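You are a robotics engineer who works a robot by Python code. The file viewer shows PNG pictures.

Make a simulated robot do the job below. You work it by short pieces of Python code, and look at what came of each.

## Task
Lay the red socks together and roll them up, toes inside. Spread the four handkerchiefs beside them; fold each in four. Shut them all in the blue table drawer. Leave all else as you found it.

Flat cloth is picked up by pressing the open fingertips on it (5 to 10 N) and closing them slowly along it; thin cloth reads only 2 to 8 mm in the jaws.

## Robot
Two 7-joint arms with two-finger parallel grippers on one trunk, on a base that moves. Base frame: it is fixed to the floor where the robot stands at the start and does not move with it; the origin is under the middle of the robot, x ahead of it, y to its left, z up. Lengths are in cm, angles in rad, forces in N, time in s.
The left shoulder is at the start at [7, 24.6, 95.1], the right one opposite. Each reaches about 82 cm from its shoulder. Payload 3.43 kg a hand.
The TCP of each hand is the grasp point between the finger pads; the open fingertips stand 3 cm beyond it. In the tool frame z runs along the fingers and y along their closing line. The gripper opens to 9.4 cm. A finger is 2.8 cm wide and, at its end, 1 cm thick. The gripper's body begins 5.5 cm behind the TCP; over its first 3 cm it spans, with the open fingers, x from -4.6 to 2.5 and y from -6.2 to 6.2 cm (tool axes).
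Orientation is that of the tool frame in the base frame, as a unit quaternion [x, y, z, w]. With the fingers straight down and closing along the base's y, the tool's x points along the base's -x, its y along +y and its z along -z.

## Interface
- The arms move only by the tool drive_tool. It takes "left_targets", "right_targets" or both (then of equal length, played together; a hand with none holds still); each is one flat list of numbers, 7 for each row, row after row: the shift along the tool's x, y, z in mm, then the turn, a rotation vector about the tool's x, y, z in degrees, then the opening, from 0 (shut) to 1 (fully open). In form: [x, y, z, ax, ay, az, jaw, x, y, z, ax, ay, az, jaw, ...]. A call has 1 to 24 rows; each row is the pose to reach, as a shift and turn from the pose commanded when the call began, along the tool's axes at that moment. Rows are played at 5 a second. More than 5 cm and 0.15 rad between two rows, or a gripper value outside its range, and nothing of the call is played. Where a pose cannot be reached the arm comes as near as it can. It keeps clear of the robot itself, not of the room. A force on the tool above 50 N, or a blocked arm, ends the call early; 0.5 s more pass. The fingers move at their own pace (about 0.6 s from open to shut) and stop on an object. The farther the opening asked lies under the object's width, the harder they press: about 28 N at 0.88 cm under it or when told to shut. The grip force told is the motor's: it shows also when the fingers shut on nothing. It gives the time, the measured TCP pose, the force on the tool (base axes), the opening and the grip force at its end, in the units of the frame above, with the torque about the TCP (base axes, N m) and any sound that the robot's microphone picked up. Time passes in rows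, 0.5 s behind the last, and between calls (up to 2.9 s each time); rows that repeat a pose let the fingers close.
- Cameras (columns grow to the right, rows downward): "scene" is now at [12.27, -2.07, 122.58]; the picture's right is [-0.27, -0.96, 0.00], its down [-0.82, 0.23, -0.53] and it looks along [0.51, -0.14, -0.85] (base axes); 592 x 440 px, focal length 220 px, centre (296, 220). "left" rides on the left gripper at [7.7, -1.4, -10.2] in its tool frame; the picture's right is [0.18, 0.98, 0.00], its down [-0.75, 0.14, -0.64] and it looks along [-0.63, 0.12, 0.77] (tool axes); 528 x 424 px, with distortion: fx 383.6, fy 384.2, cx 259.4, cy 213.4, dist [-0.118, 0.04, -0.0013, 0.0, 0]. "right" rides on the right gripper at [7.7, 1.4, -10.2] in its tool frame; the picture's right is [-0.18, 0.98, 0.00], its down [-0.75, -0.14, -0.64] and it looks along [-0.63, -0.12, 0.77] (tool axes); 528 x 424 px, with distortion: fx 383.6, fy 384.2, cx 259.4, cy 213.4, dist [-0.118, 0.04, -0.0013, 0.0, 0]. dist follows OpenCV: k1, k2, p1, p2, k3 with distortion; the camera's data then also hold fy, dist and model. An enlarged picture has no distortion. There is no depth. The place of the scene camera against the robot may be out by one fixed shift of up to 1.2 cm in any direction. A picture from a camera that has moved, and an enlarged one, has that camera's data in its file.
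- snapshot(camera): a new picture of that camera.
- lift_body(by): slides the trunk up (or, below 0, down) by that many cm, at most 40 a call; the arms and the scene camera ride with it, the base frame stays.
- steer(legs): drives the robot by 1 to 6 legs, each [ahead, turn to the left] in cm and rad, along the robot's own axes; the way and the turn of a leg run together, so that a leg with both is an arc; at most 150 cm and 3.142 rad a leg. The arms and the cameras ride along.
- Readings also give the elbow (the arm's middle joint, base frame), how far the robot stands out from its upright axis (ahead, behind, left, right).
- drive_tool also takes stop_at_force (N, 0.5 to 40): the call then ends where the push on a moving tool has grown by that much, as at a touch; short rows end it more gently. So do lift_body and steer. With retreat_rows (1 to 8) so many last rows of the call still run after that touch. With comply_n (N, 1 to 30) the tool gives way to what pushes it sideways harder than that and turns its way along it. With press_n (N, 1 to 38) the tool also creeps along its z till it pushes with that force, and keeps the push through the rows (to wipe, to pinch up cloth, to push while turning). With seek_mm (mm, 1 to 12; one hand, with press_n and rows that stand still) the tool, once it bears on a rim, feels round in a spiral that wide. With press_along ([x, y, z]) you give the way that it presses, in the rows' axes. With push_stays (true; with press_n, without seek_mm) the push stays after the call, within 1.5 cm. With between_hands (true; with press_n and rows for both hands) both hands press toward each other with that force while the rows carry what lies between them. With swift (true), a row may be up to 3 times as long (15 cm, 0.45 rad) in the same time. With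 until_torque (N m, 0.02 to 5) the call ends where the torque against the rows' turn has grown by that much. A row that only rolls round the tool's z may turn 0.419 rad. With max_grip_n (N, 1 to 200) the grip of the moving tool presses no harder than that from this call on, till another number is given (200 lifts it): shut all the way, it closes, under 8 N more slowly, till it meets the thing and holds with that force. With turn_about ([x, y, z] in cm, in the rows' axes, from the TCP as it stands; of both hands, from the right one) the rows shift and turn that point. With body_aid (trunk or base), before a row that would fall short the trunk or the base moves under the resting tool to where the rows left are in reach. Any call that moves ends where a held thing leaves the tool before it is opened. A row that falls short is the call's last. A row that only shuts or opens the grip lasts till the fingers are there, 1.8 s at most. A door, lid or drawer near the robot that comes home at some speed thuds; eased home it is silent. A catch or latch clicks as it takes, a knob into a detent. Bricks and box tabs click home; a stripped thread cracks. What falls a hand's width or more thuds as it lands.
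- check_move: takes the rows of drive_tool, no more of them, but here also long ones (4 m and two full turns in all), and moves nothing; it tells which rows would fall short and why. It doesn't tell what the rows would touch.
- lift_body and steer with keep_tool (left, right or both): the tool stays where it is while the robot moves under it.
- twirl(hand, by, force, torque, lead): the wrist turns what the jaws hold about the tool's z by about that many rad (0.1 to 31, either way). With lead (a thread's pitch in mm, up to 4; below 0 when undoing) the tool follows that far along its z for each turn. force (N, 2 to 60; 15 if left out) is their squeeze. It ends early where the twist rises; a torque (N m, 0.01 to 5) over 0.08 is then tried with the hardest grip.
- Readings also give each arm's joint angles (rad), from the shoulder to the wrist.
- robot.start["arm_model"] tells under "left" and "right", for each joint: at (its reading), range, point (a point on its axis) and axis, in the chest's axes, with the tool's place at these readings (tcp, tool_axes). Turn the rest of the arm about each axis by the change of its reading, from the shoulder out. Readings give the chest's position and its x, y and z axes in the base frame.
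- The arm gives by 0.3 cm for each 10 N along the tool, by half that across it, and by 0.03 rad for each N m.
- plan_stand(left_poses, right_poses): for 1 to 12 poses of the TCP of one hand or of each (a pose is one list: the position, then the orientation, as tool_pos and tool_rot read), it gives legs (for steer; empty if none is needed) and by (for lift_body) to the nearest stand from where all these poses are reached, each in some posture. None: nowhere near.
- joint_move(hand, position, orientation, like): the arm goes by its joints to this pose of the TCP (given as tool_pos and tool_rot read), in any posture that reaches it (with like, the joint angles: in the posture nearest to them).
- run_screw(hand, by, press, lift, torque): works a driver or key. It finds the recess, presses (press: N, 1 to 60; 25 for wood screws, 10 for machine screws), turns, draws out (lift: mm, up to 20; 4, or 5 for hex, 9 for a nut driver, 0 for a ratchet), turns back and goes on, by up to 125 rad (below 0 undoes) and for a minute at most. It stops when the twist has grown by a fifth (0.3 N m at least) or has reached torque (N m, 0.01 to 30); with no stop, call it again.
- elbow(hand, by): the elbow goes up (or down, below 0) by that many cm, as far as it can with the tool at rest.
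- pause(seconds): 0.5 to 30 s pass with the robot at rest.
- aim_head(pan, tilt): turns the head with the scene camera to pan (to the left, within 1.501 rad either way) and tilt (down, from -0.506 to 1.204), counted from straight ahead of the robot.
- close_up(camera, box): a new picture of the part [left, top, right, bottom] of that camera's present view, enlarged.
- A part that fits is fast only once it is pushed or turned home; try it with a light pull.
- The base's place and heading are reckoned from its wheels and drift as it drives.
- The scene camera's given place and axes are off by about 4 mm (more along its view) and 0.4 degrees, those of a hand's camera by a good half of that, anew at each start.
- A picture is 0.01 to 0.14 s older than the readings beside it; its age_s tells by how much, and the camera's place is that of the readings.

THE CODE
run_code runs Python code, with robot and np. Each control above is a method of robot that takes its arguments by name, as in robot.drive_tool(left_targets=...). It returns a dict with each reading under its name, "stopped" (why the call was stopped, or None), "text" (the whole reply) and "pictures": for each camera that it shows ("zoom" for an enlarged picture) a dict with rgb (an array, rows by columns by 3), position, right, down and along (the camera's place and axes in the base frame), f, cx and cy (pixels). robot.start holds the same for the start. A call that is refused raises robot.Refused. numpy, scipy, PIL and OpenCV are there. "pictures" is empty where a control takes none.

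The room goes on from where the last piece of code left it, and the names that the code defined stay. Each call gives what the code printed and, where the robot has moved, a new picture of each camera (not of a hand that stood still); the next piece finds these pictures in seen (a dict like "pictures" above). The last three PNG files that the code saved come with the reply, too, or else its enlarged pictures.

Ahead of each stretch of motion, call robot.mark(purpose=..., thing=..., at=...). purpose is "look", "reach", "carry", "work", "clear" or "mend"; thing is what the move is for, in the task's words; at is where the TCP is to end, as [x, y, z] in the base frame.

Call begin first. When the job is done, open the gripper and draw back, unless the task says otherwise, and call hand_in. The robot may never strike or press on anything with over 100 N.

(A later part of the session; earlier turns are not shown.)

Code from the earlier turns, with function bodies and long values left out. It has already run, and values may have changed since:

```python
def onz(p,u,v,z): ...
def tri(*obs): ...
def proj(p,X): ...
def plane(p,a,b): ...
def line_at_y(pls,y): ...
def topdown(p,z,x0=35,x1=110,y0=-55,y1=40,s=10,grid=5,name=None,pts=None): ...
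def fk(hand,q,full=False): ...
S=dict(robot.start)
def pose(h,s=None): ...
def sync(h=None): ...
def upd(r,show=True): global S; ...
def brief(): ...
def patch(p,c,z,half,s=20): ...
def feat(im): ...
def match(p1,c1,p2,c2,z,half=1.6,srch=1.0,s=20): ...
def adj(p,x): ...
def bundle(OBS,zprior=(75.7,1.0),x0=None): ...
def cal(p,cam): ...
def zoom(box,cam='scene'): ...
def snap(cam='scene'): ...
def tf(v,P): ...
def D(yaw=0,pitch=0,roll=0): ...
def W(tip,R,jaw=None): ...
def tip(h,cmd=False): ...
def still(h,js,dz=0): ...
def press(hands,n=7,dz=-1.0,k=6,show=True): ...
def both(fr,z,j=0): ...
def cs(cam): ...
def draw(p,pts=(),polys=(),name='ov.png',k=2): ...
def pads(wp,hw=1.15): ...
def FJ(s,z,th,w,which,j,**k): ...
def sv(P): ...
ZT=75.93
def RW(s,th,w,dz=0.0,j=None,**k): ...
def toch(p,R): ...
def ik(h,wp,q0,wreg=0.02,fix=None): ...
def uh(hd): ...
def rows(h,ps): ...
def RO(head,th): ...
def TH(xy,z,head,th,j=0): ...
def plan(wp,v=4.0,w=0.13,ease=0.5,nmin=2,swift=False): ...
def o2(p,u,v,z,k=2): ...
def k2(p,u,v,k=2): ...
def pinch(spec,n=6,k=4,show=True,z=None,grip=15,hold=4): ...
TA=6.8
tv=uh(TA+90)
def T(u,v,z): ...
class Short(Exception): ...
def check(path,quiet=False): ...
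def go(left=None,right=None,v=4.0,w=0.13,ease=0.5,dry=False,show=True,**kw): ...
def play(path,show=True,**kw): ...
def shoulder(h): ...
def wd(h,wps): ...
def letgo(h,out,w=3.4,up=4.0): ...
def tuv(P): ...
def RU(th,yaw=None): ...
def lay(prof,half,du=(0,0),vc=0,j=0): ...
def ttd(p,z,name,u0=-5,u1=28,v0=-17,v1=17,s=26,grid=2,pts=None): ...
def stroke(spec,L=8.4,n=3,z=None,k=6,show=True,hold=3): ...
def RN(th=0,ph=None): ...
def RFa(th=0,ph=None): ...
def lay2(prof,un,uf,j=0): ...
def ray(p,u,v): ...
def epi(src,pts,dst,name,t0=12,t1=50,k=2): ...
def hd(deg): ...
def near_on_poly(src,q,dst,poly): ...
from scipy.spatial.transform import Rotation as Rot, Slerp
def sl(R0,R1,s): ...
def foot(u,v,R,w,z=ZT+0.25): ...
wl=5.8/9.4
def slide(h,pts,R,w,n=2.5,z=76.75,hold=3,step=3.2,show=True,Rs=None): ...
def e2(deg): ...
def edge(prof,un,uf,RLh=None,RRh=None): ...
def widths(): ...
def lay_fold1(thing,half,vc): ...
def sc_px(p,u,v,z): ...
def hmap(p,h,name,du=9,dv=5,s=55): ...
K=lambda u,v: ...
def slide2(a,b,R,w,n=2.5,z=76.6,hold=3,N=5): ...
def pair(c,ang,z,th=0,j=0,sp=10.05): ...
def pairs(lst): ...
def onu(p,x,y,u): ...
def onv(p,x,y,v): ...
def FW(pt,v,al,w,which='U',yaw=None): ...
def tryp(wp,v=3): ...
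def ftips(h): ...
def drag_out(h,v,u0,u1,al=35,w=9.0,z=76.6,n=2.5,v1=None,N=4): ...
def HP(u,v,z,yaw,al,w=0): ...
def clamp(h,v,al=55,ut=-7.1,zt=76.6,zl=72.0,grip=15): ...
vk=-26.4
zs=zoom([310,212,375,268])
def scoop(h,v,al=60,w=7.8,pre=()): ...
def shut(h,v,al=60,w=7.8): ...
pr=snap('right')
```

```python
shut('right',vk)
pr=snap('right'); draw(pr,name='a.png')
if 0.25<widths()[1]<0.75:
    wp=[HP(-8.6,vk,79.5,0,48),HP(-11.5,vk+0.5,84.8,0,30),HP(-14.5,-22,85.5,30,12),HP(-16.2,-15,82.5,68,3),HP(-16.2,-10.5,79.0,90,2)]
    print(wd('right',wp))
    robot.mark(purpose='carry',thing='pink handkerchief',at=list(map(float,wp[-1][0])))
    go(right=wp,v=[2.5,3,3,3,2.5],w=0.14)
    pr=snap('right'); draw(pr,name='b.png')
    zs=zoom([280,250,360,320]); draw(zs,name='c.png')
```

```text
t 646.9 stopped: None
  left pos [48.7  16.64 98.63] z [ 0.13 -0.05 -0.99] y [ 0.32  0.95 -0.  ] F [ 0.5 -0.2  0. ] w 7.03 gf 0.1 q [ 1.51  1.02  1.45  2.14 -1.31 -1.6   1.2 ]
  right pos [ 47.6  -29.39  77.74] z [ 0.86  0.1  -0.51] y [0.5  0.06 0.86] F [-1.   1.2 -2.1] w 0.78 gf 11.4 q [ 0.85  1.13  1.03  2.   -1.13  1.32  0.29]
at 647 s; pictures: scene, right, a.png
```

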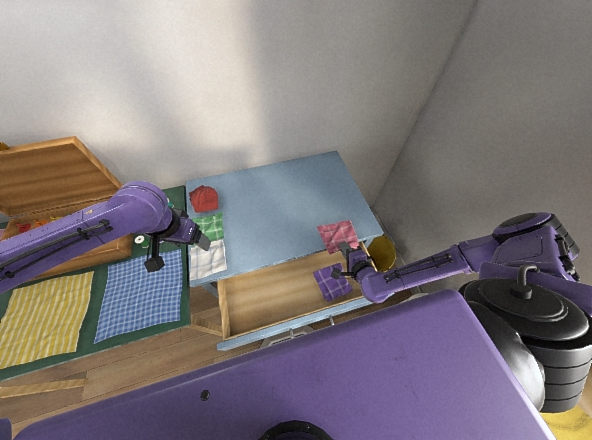

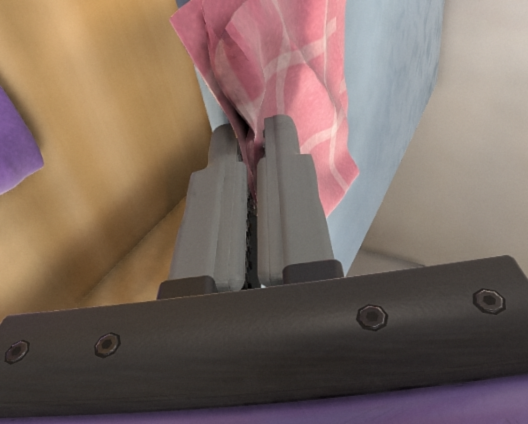

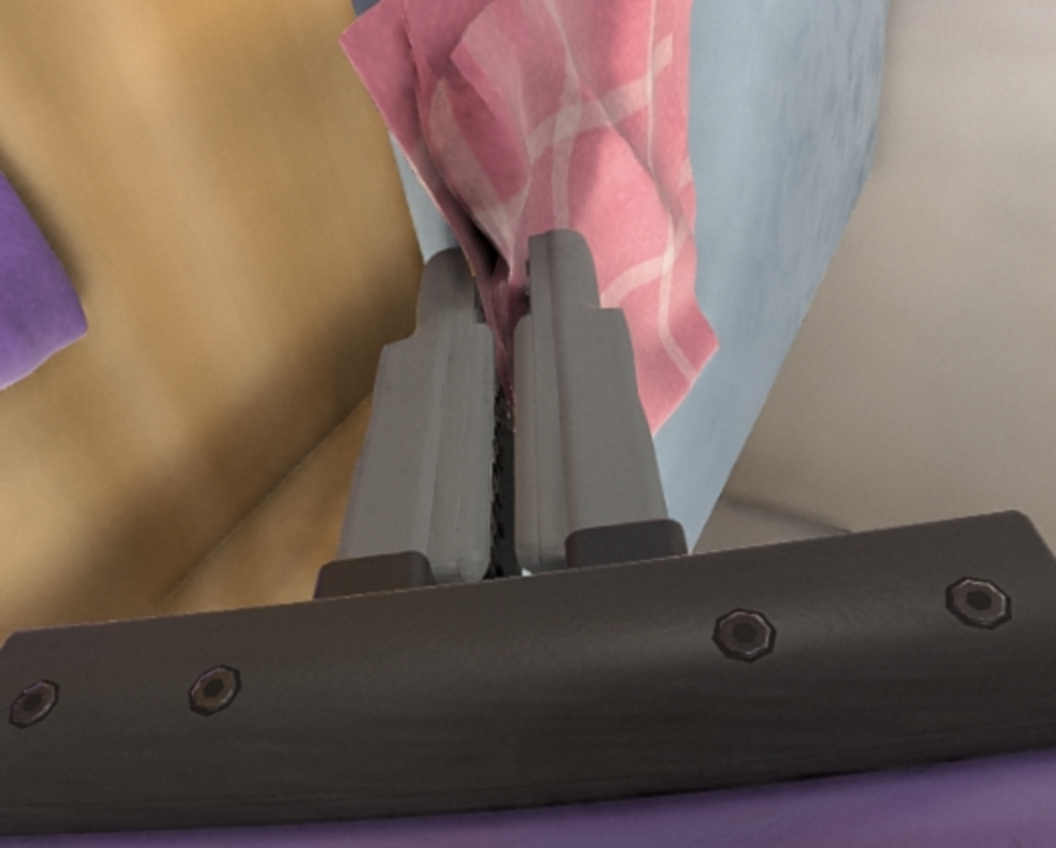

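```python
wp=[HP(-8.4,vk,79.3,0,50)]
robot.mark(purpose='carry',thing='pink handkerchief',at=list(map(float,HP(-16.2,-10.5,79.0,90,2)[0])))
go(right=wp,v=[1.5],w=0.14)
pr=snap('right'); draw(pr,name='a.png')
if 0.25<widths()[1]<0.9:
    wp=[HP(-11.5,vk+0.5,84.8,0,30),HP(-14.5,-22,85.5,30,12),HP(-16.2,-15,82.5,68,3),HP(-16.2,-10.5,79.0,90,2)]
    go(right=wp,v=[3,3,3,2.5],w=0.14)
    pr=snap('right'); draw(pr,name='b.png')
    zs=zoom([280,250,360,320]); draw(zs,name='c.png')
```

```text
t 648.3 stopped: None
  left pos [48.71 16.64 98.62] z [ 0.13 -0.05 -0.99] y [ 0.32  0.95 -0.  ] F [ 0.6 -0.5  0. ] w 7.03 gf 0.0 q [ 1.51  1.02  1.45  2.14 -1.31 -1.6   1.2 ]
  right pos [ 46.4  -29.47  81.07] z [ 0.76  0.09 -0.65] y [0.64 0.08 0.76] F [-1.3  1.  -2.8] w 0.78 gf 11.6 q [ 0.97  1.28  1.02  2.2  -0.83  1.19  0.12]
t 652.0 stopped: None
  left pos [48.69 16.63 98.63] z [ 0.13 -0.05 -0.99] y [ 0.32  0.95 -0.  ] F [ 0.2 -0.7 -0.1] w 7.03 gf 0.0 q [ 1.51  1.02  1.45  2.14 -1.31 -1.6   1.2 ]
  right pos [ 39.03 -14.52  81.83] z [-0.01  0.03 -1.  ] y [-0.12  0.99  0.03] F [ 0.1  1.5 -1. ] w 0.26 gf 28.2 q [ 1.32  0.74  1.05  2.15  0.64  1.3  -1.93]
at 652 s; pictures: scene, right, a.png, b.png, c.png
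```

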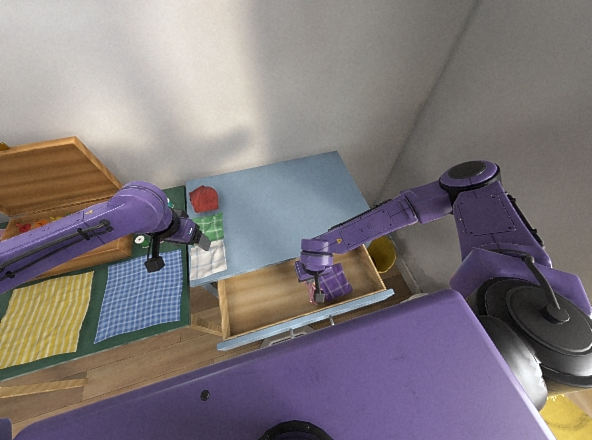

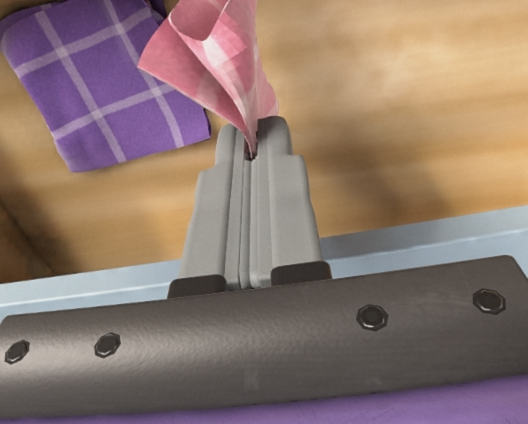

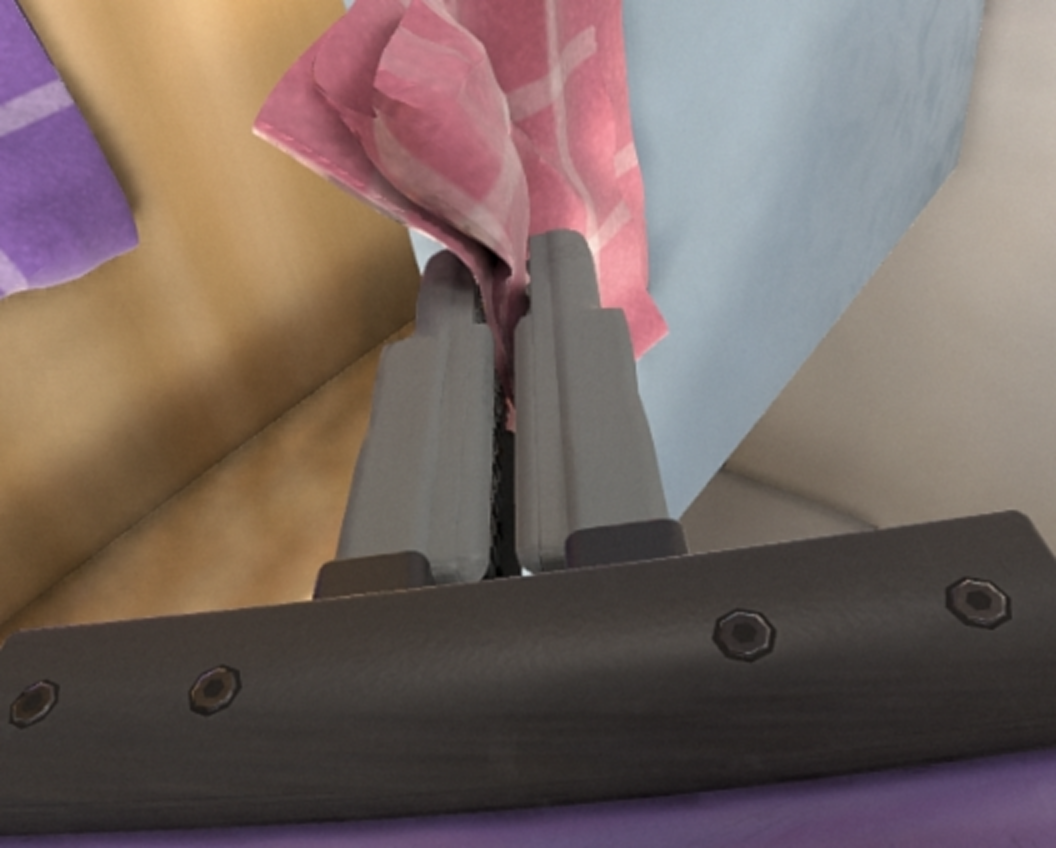

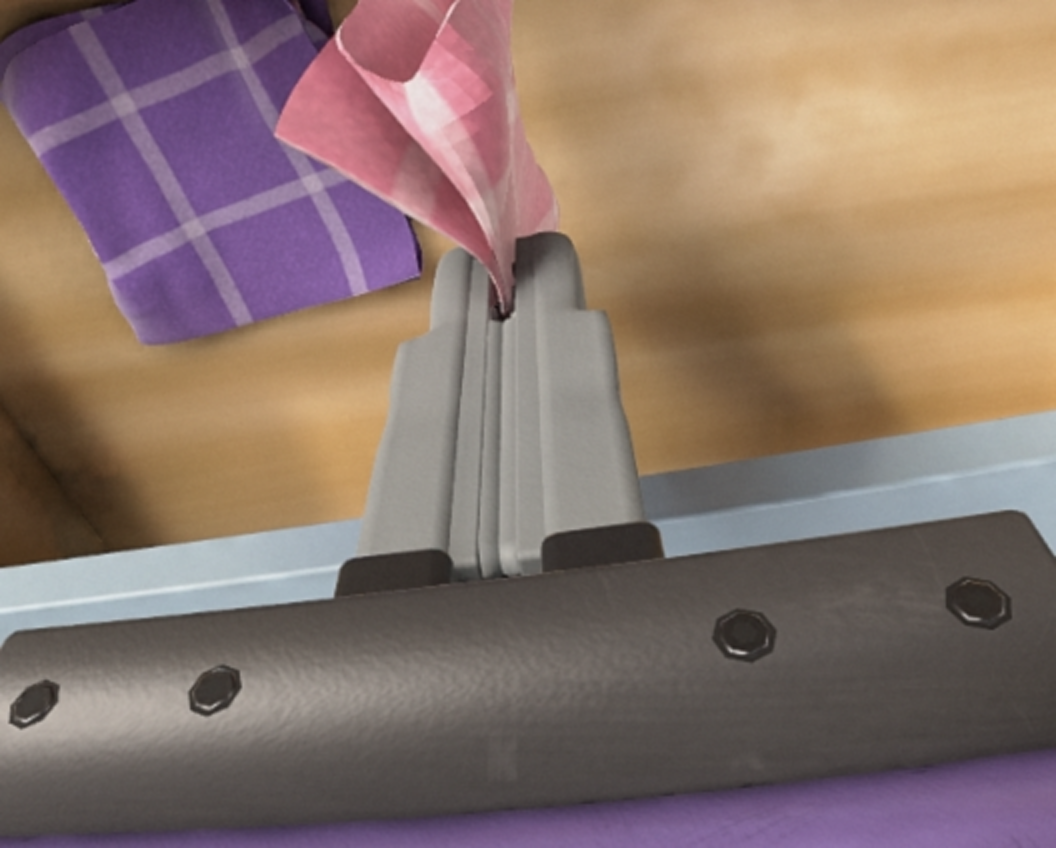

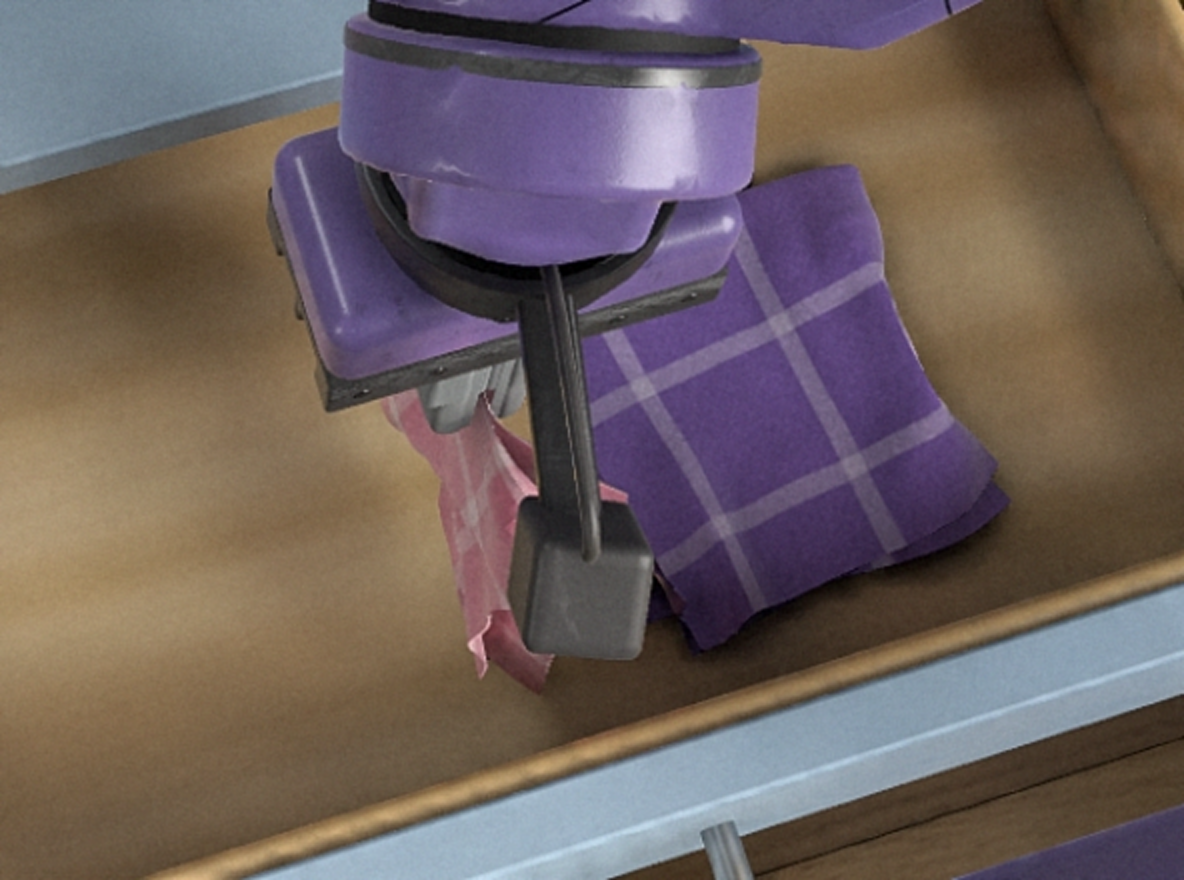

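```python
wp=[HP(-16.2,-11.3,76.1,90,5),HP(-16.2,-14.4,74.2,90,7),HP(-16.2,-18.3,71.8,90,8),HP(-16.2,-21.4,69.9,90,10),HP(-16.2,-23.1,68.6,90,14),HP(-16.2,-24,67.6,90,17)]
robot.mark(purpose='carry',thing='pink handkerchief',at=list(map(float,wp[-1][0])))
go(right=wp,v=[2.2,2.4,2.4,2,1.6,1.2],w=0.14)
pr=snap('right'); draw(pr,name='a.png')
zs=zoom([290,250,370,320]); draw(zs,name='c.png')
```

```text
t 655.2 stopped: None
  left pos [48.7  16.64 98.63] z [ 0.13 -0.05 -0.99] y [ 0.32  0.95 -0.  ] F [ 0.  -0.1 -0.8] w 7.03 gf 0.2 q [ 1.51  1.02  1.45  2.14 -1.31 -1.6   1.2 ]
  right pos [ 40.79 -28.77  70.34] z [-0.04  0.28 -0.96] y [-0.11  0.95  0.28] F [ 0.   1.4 -0.7] w 0.26 gf 28.1 q [ 1.11  1.09  0.95  1.83  1.05  0.54 -2.41]
at 655 s; pictures: scene, right, a.png, c.png
```

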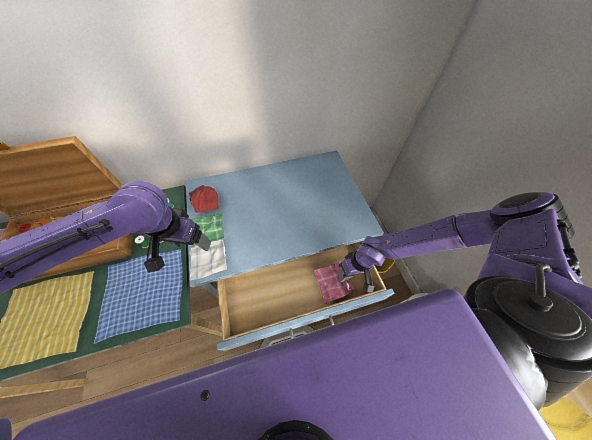

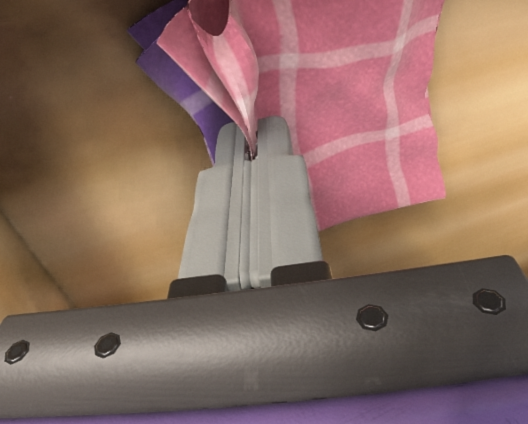

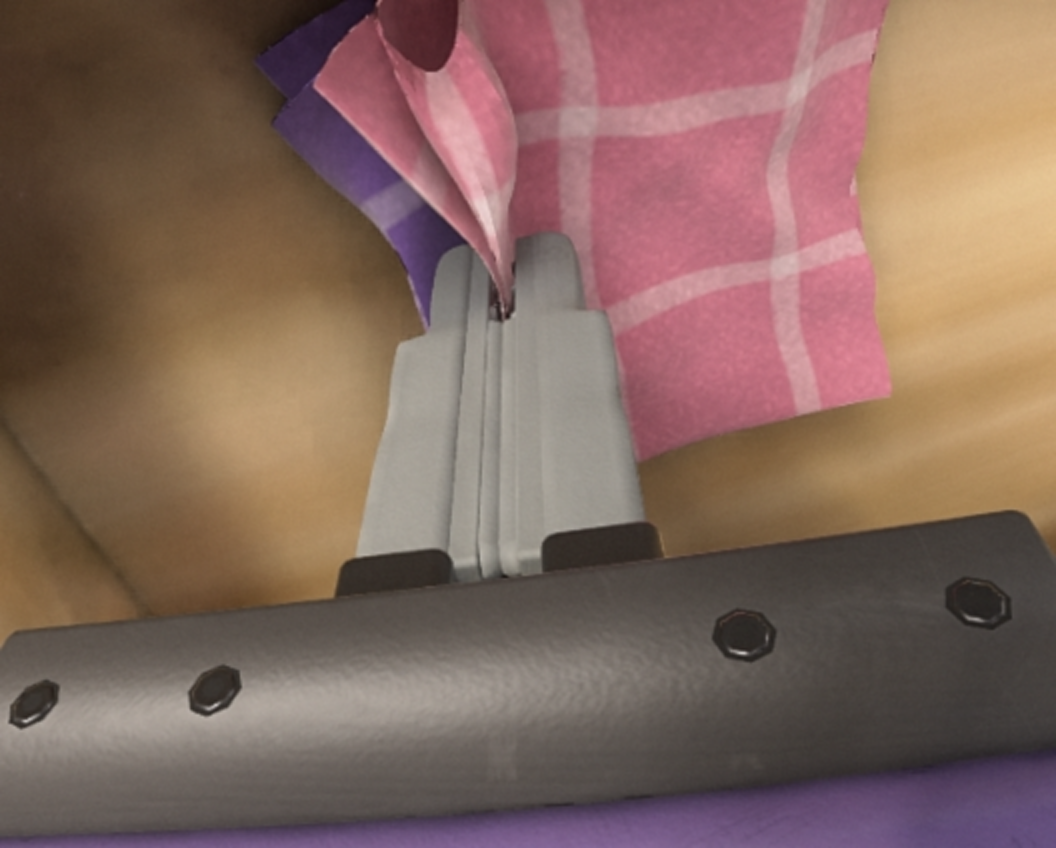

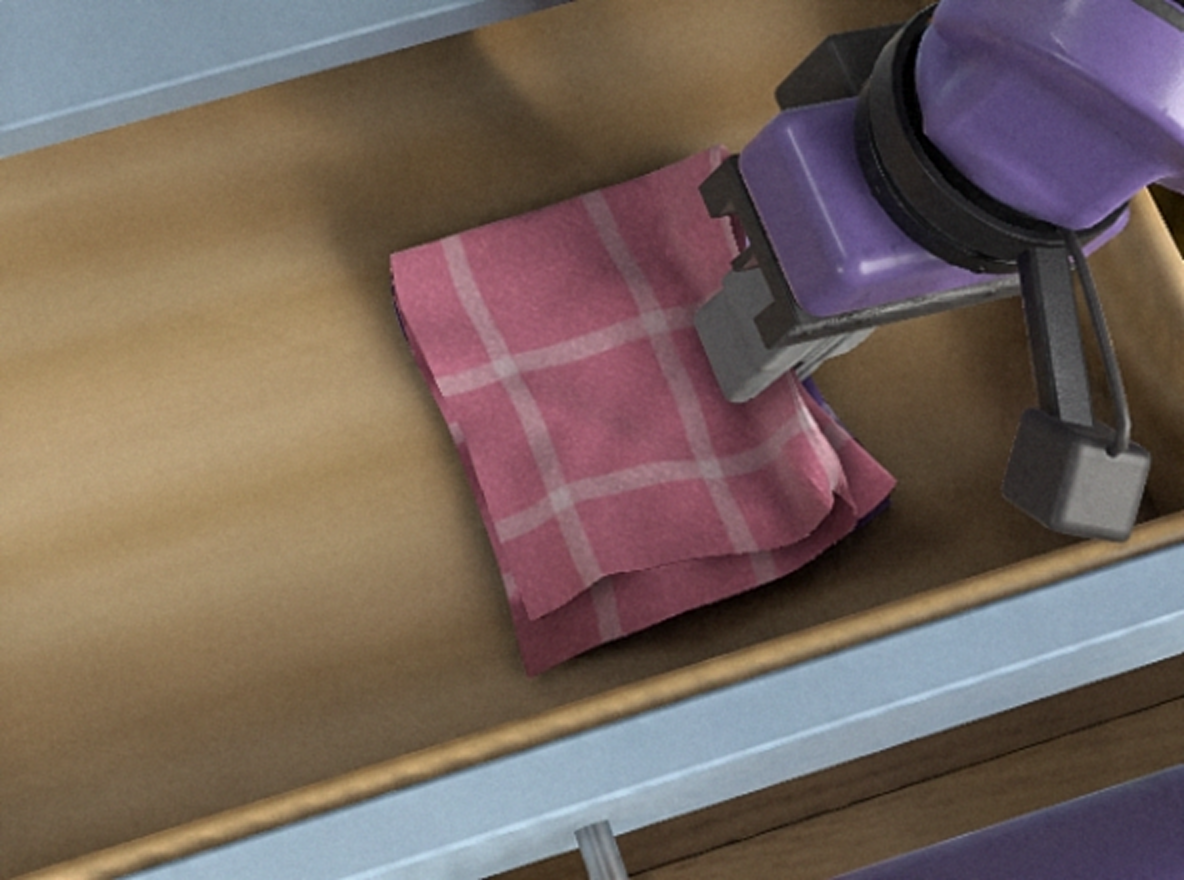

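```python
Rw=[HP(-16.2,-24.3,67.95,90,15,2.0),HP(-16.2,-25.7,68.5,90,12,3.6),HP(-16.2,-27,69.8,90,7,3.6),HP(-16.2,-27.2,74,90,2,3.6),HP(-17,-29,83,60,5,3.6)]
robot.mark(purpose='clear',thing='pink handkerchief',at=list(map(float,Rw[-1][0])))
go(right=Rw,v=[1,1,1.5,2.5,3.5],w=0.15,show=False)
Rv=D(TA,0,0)
Lw=[W(T(-1.2,21.3,84),D(TA-5,2),wl),W(T(-0.7,21.7,78),Rv,wl)]
robot.mark(purpose='reach',thing='white handkerchief',at=list(map(float,Lw[-1][0])))
go(left=Lw,v=[4,2.5])
zs=zoom([290,250,370,320]); draw(zs,name='c.png')
pl=snap('left'); draw(pl,polys=foot(-0.7,21.7,Rv,5.8,z=ZT+0.5),name='a.png')
```

```text
t 659.8 stopped: None
  left pos [50.69 19.43 81.  ] z [ 0.  0. -1.] y [-0.12  0.99  0.  ] F [1.3 0.2 0.2] w 5.85 gf 0.0 q [ 1.23  0.81  1.32  1.71 -1.53 -1.32  1.38]
  right pos [ 40.41 -33.03  85.89] z [ 0.03  0.07 -1.  ] y [0.39 0.92 0.08] F [ 0.2  0.6 -1.6] w 3.55 gf 0.0 q [ 1.5   1.56  0.94  2.34  0.72  1.19 -2.04]
at 660 s; pictures: scene, right, left, c.png, a.png
```

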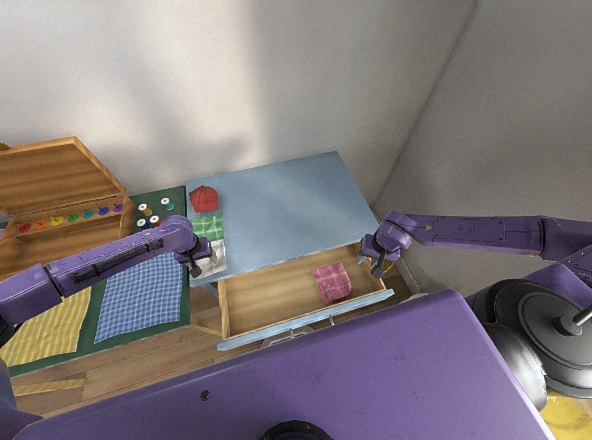

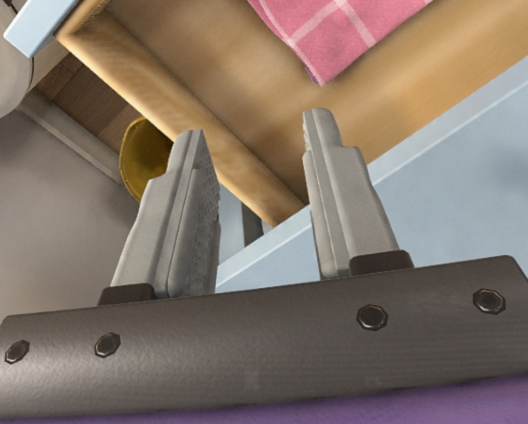

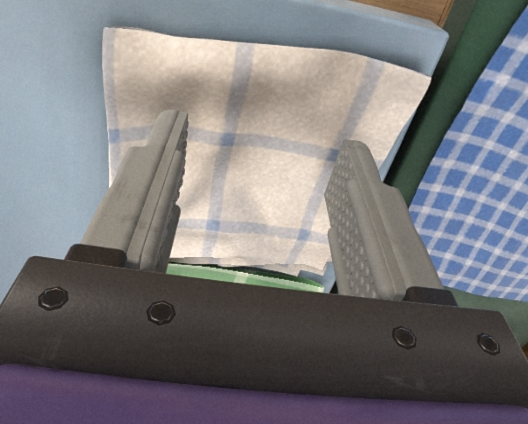

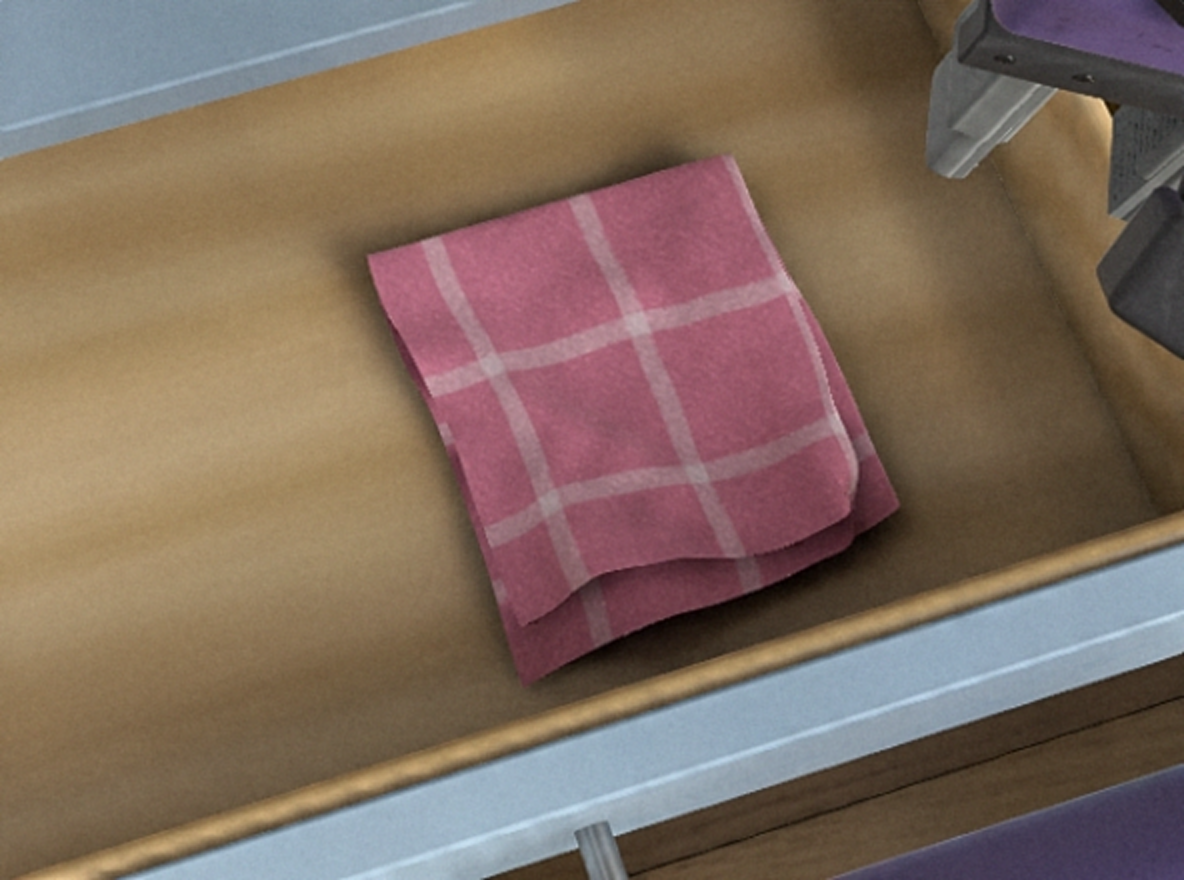

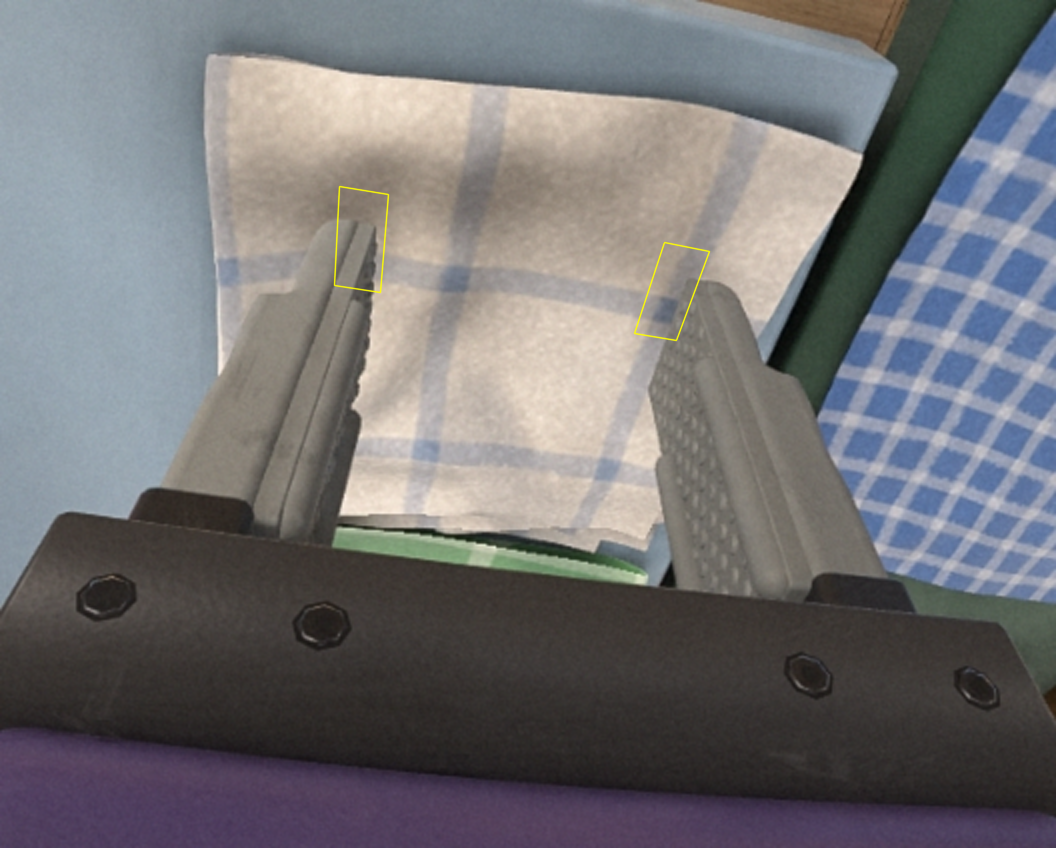

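```python
go(left=[W(T(-0.6,21.6,77.1),Rv,wl)],v=[2],show=False)
robot.mark(purpose='carry',thing='white handkerchief',at=list(map(float,T(-5.9,12.3,79))))
slide('left',[(-0.6,21.6),(-2.2,20.2),(-3.8,14.6),(-5.9,12.3)],Rv,wl,z=76.6,step=2.4)
pl=snap('left'); draw(pl,pts=[T(-6.5,12.3,ZT),T(-9.7,12.3,ZT+0.3)],name='a.png')
zs=zoom([180,200,290,300]); draw(zs,name='b.png')
```

```text
t 662.9 stopped: None
  left pos [46.65  9.43 79.2 ] z [ 0.    0.01 -1.  ] y [-0.12  0.99  0.01] F [2.  1.3 2.3] w 5.85 gf 0.1 q [ 1.23  0.6   1.22  1.76 -1.63 -1.32  1.7 ]
  right pos [ 40.4  -33.05  85.88] z [ 0.03  0.07 -1.  ] y [0.39 0.92 0.08] F [ 0.1  0.4 -1.8] w 3.55 gf 0.1 q [ 1.5   1.56  0.94  2.34  0.72  1.19 -2.04]
at 663 s; pictures: scene, left, a.png, b.png
```

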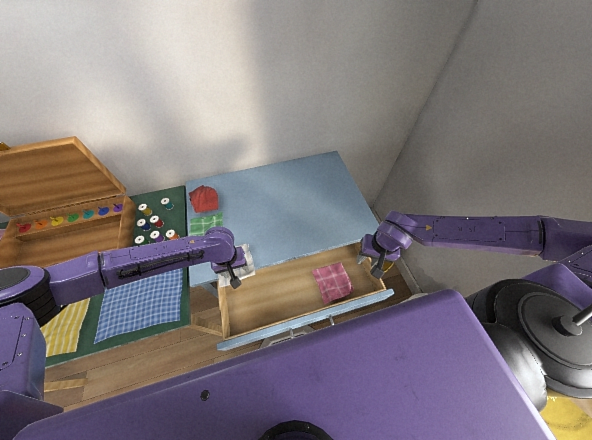

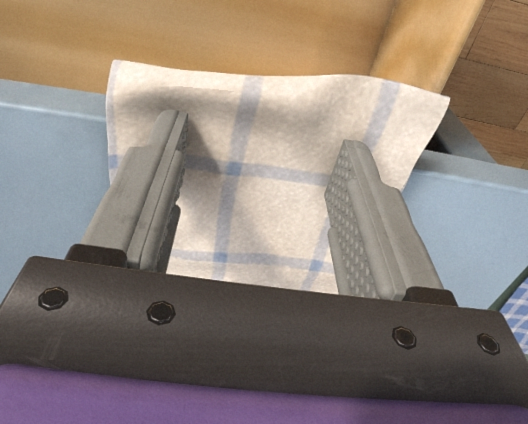

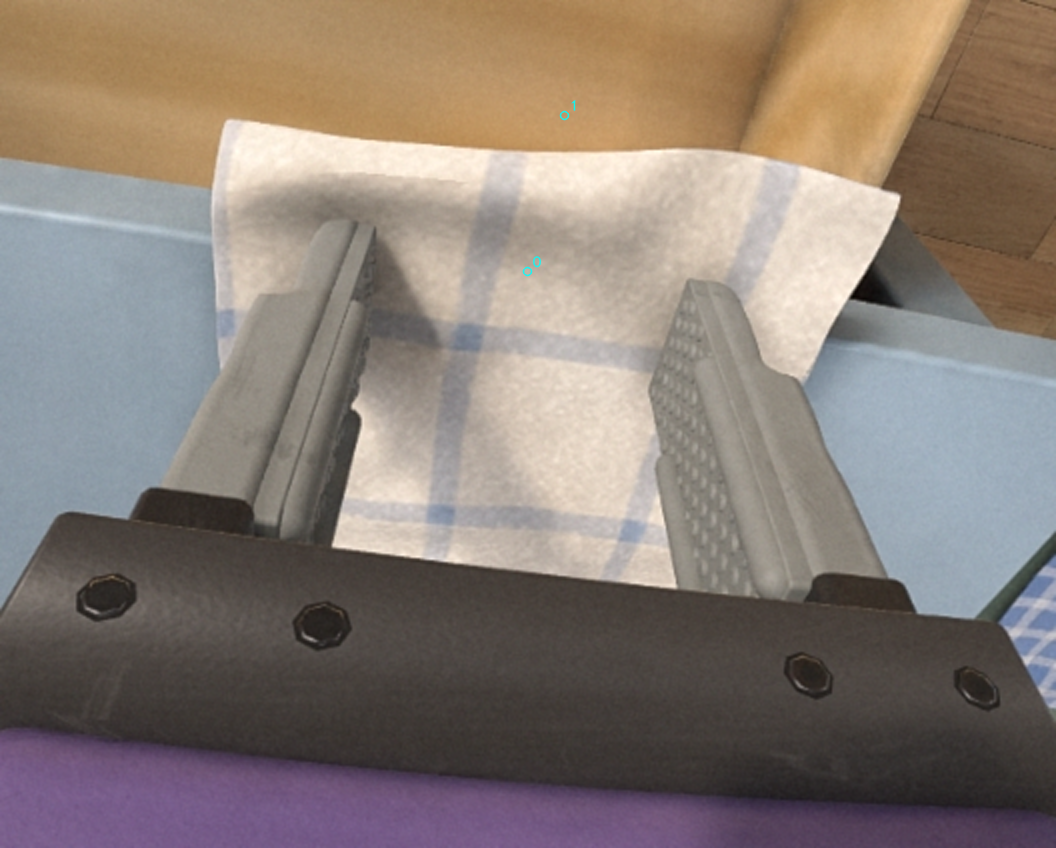

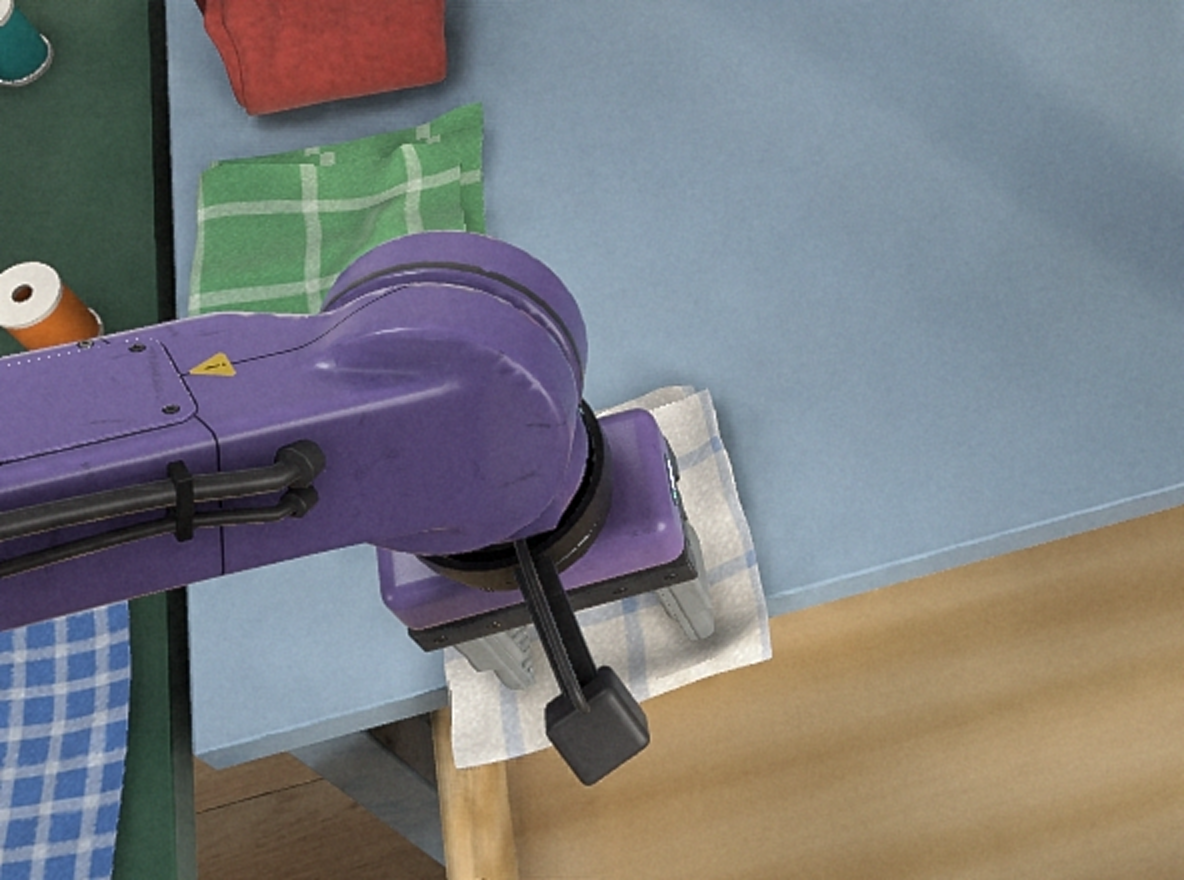

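```python
def to_scoop(v,z0=78.3):
    return [W(T(-6.2,v,z0),D(TA-3,2,0),wl),W(T(-10,v,z0+2.2),Rot.from_rotvec(tv*np.radians(-22))*D(TA-40),7/9.4),FW((-13,75.2),v,50,7.8,'L'),FW((-11.3,72.2),v,60,7.8,'L')]
vw=12.5
pre=to_scoop(vw)
print([np.round(x[1].apply([0,0,1]),2) for x in pre], wd('left',pre))
robot.mark(purpose='reach',thing='white handkerchief',at=list(map(float,FW((-6.9,76.4),vw,60,0,'C')[0])))
scoop('left',vw,pre=pre)
print(ftips('left'),S['left_force'])
pl=snap('left'); draw(pl,name='a.png')
```

```text
[array([ 0.03,  0.  , -1.  ]), array([ 0.37,  0.04, -0.93]), array([ 0.76,  0.09, -0.64]), array([ 0.86,  0.1 , -0.5 ])] [42.41 34.09 36.3  41.05]
[array([-3.04, 12.52, 82.5 ]), array([-6.94, 12.51, 75.82])] [-2.3, -4.1, -4.2]
at 668 s; pictures: scene, left, a.png
```

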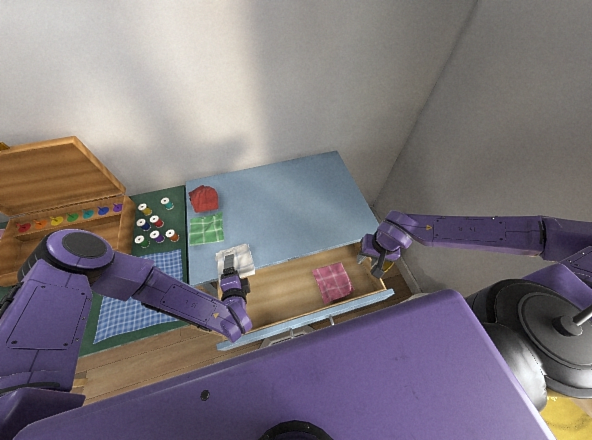

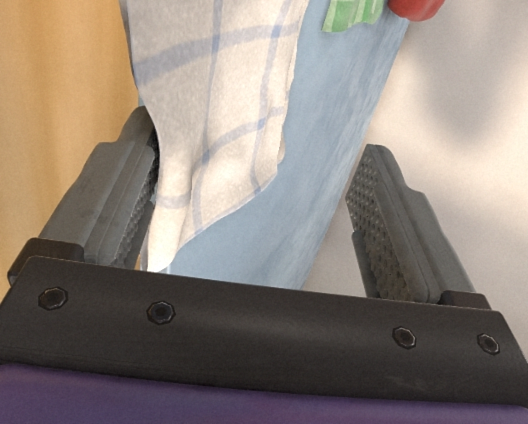

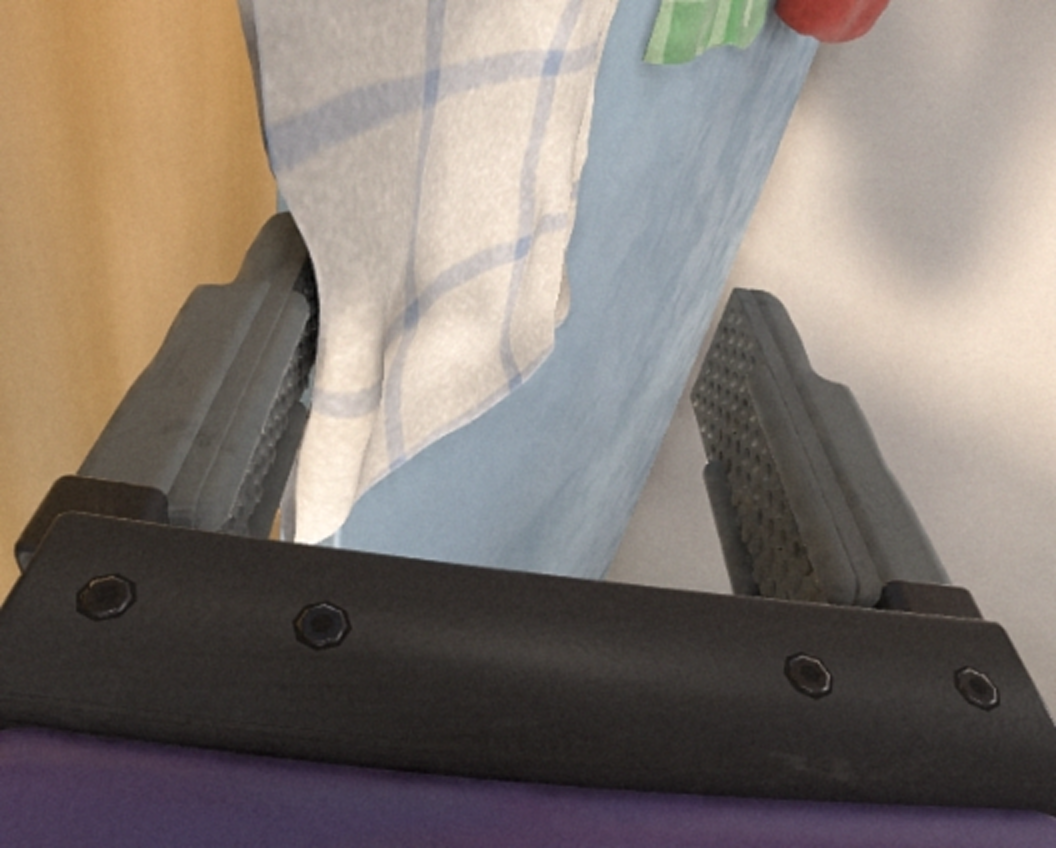

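```python
shut('left',vw)
pl=snap('left'); draw(pl,name='a.png')
if 0.2<widths()[0]<0.9:
    wp=[HP(-8.5,vw,79.4,0,49),HP(-11.5,vw,84.8,0,30),HP(-14.5,11.5,85,30,12),HP(-15.9,10,82,68,3),HP(-15.9,8.0,78.5,90,2)]
    robot.mark(purpose='carry',thing='white handkerchief',at=list(map(float,wp[-1][0])))
    go(left=wp,v=[2,3,3,3,2.5],w=0.14)
    pl=snap('left'); draw(pl,name='b.png')
    zs=zoom([215,250,360,345]); draw(zs,name='c.png')
```

```text
t 669.4 stopped: None
  left pos [43.1   9.29 77.94] z [ 0.86  0.1  -0.5 ] y [0.49 0.06 0.87] F [-0.6 -4.  -0.6] w 0.3 gf 28.4 q [ 1.26  0.22  0.56  1.92 -2.55 -1.98  1.64]
  right pos [ 40.4  -33.04  85.89] z [ 0.03  0.07 -1.  ] y [0.39 0.92 0.08] F [ 0.1  0.9 -1.2] w 3.55 gf 0.1 q [ 1.5   1.56  0.94  2.35  0.72  1.19 -2.05]
t 673.5 stopped: None
  left pos [37.24  3.96 81.43] z [-0.01  0.03 -1.  ] y [-0.12  0.99  0.03] F [0.7 0.8 0. ] w 0.26 gf 28.1 q [ 1.51  0.37  0.89  2.03 -1.64 -1.19  2.13]
  right pos [ 40.42 -33.04  85.89] z [ 0.03  0.07 -1.  ] y [0.39 0.92 0.08] F [ 0.   0.9 -1.1] w 3.55 gf 0.0 q [ 1.5   1.56  0.94  2.35  0.72  1.19 -2.04]
at 674 s; pictures: scene, left, a.png, b.png, c.png
```

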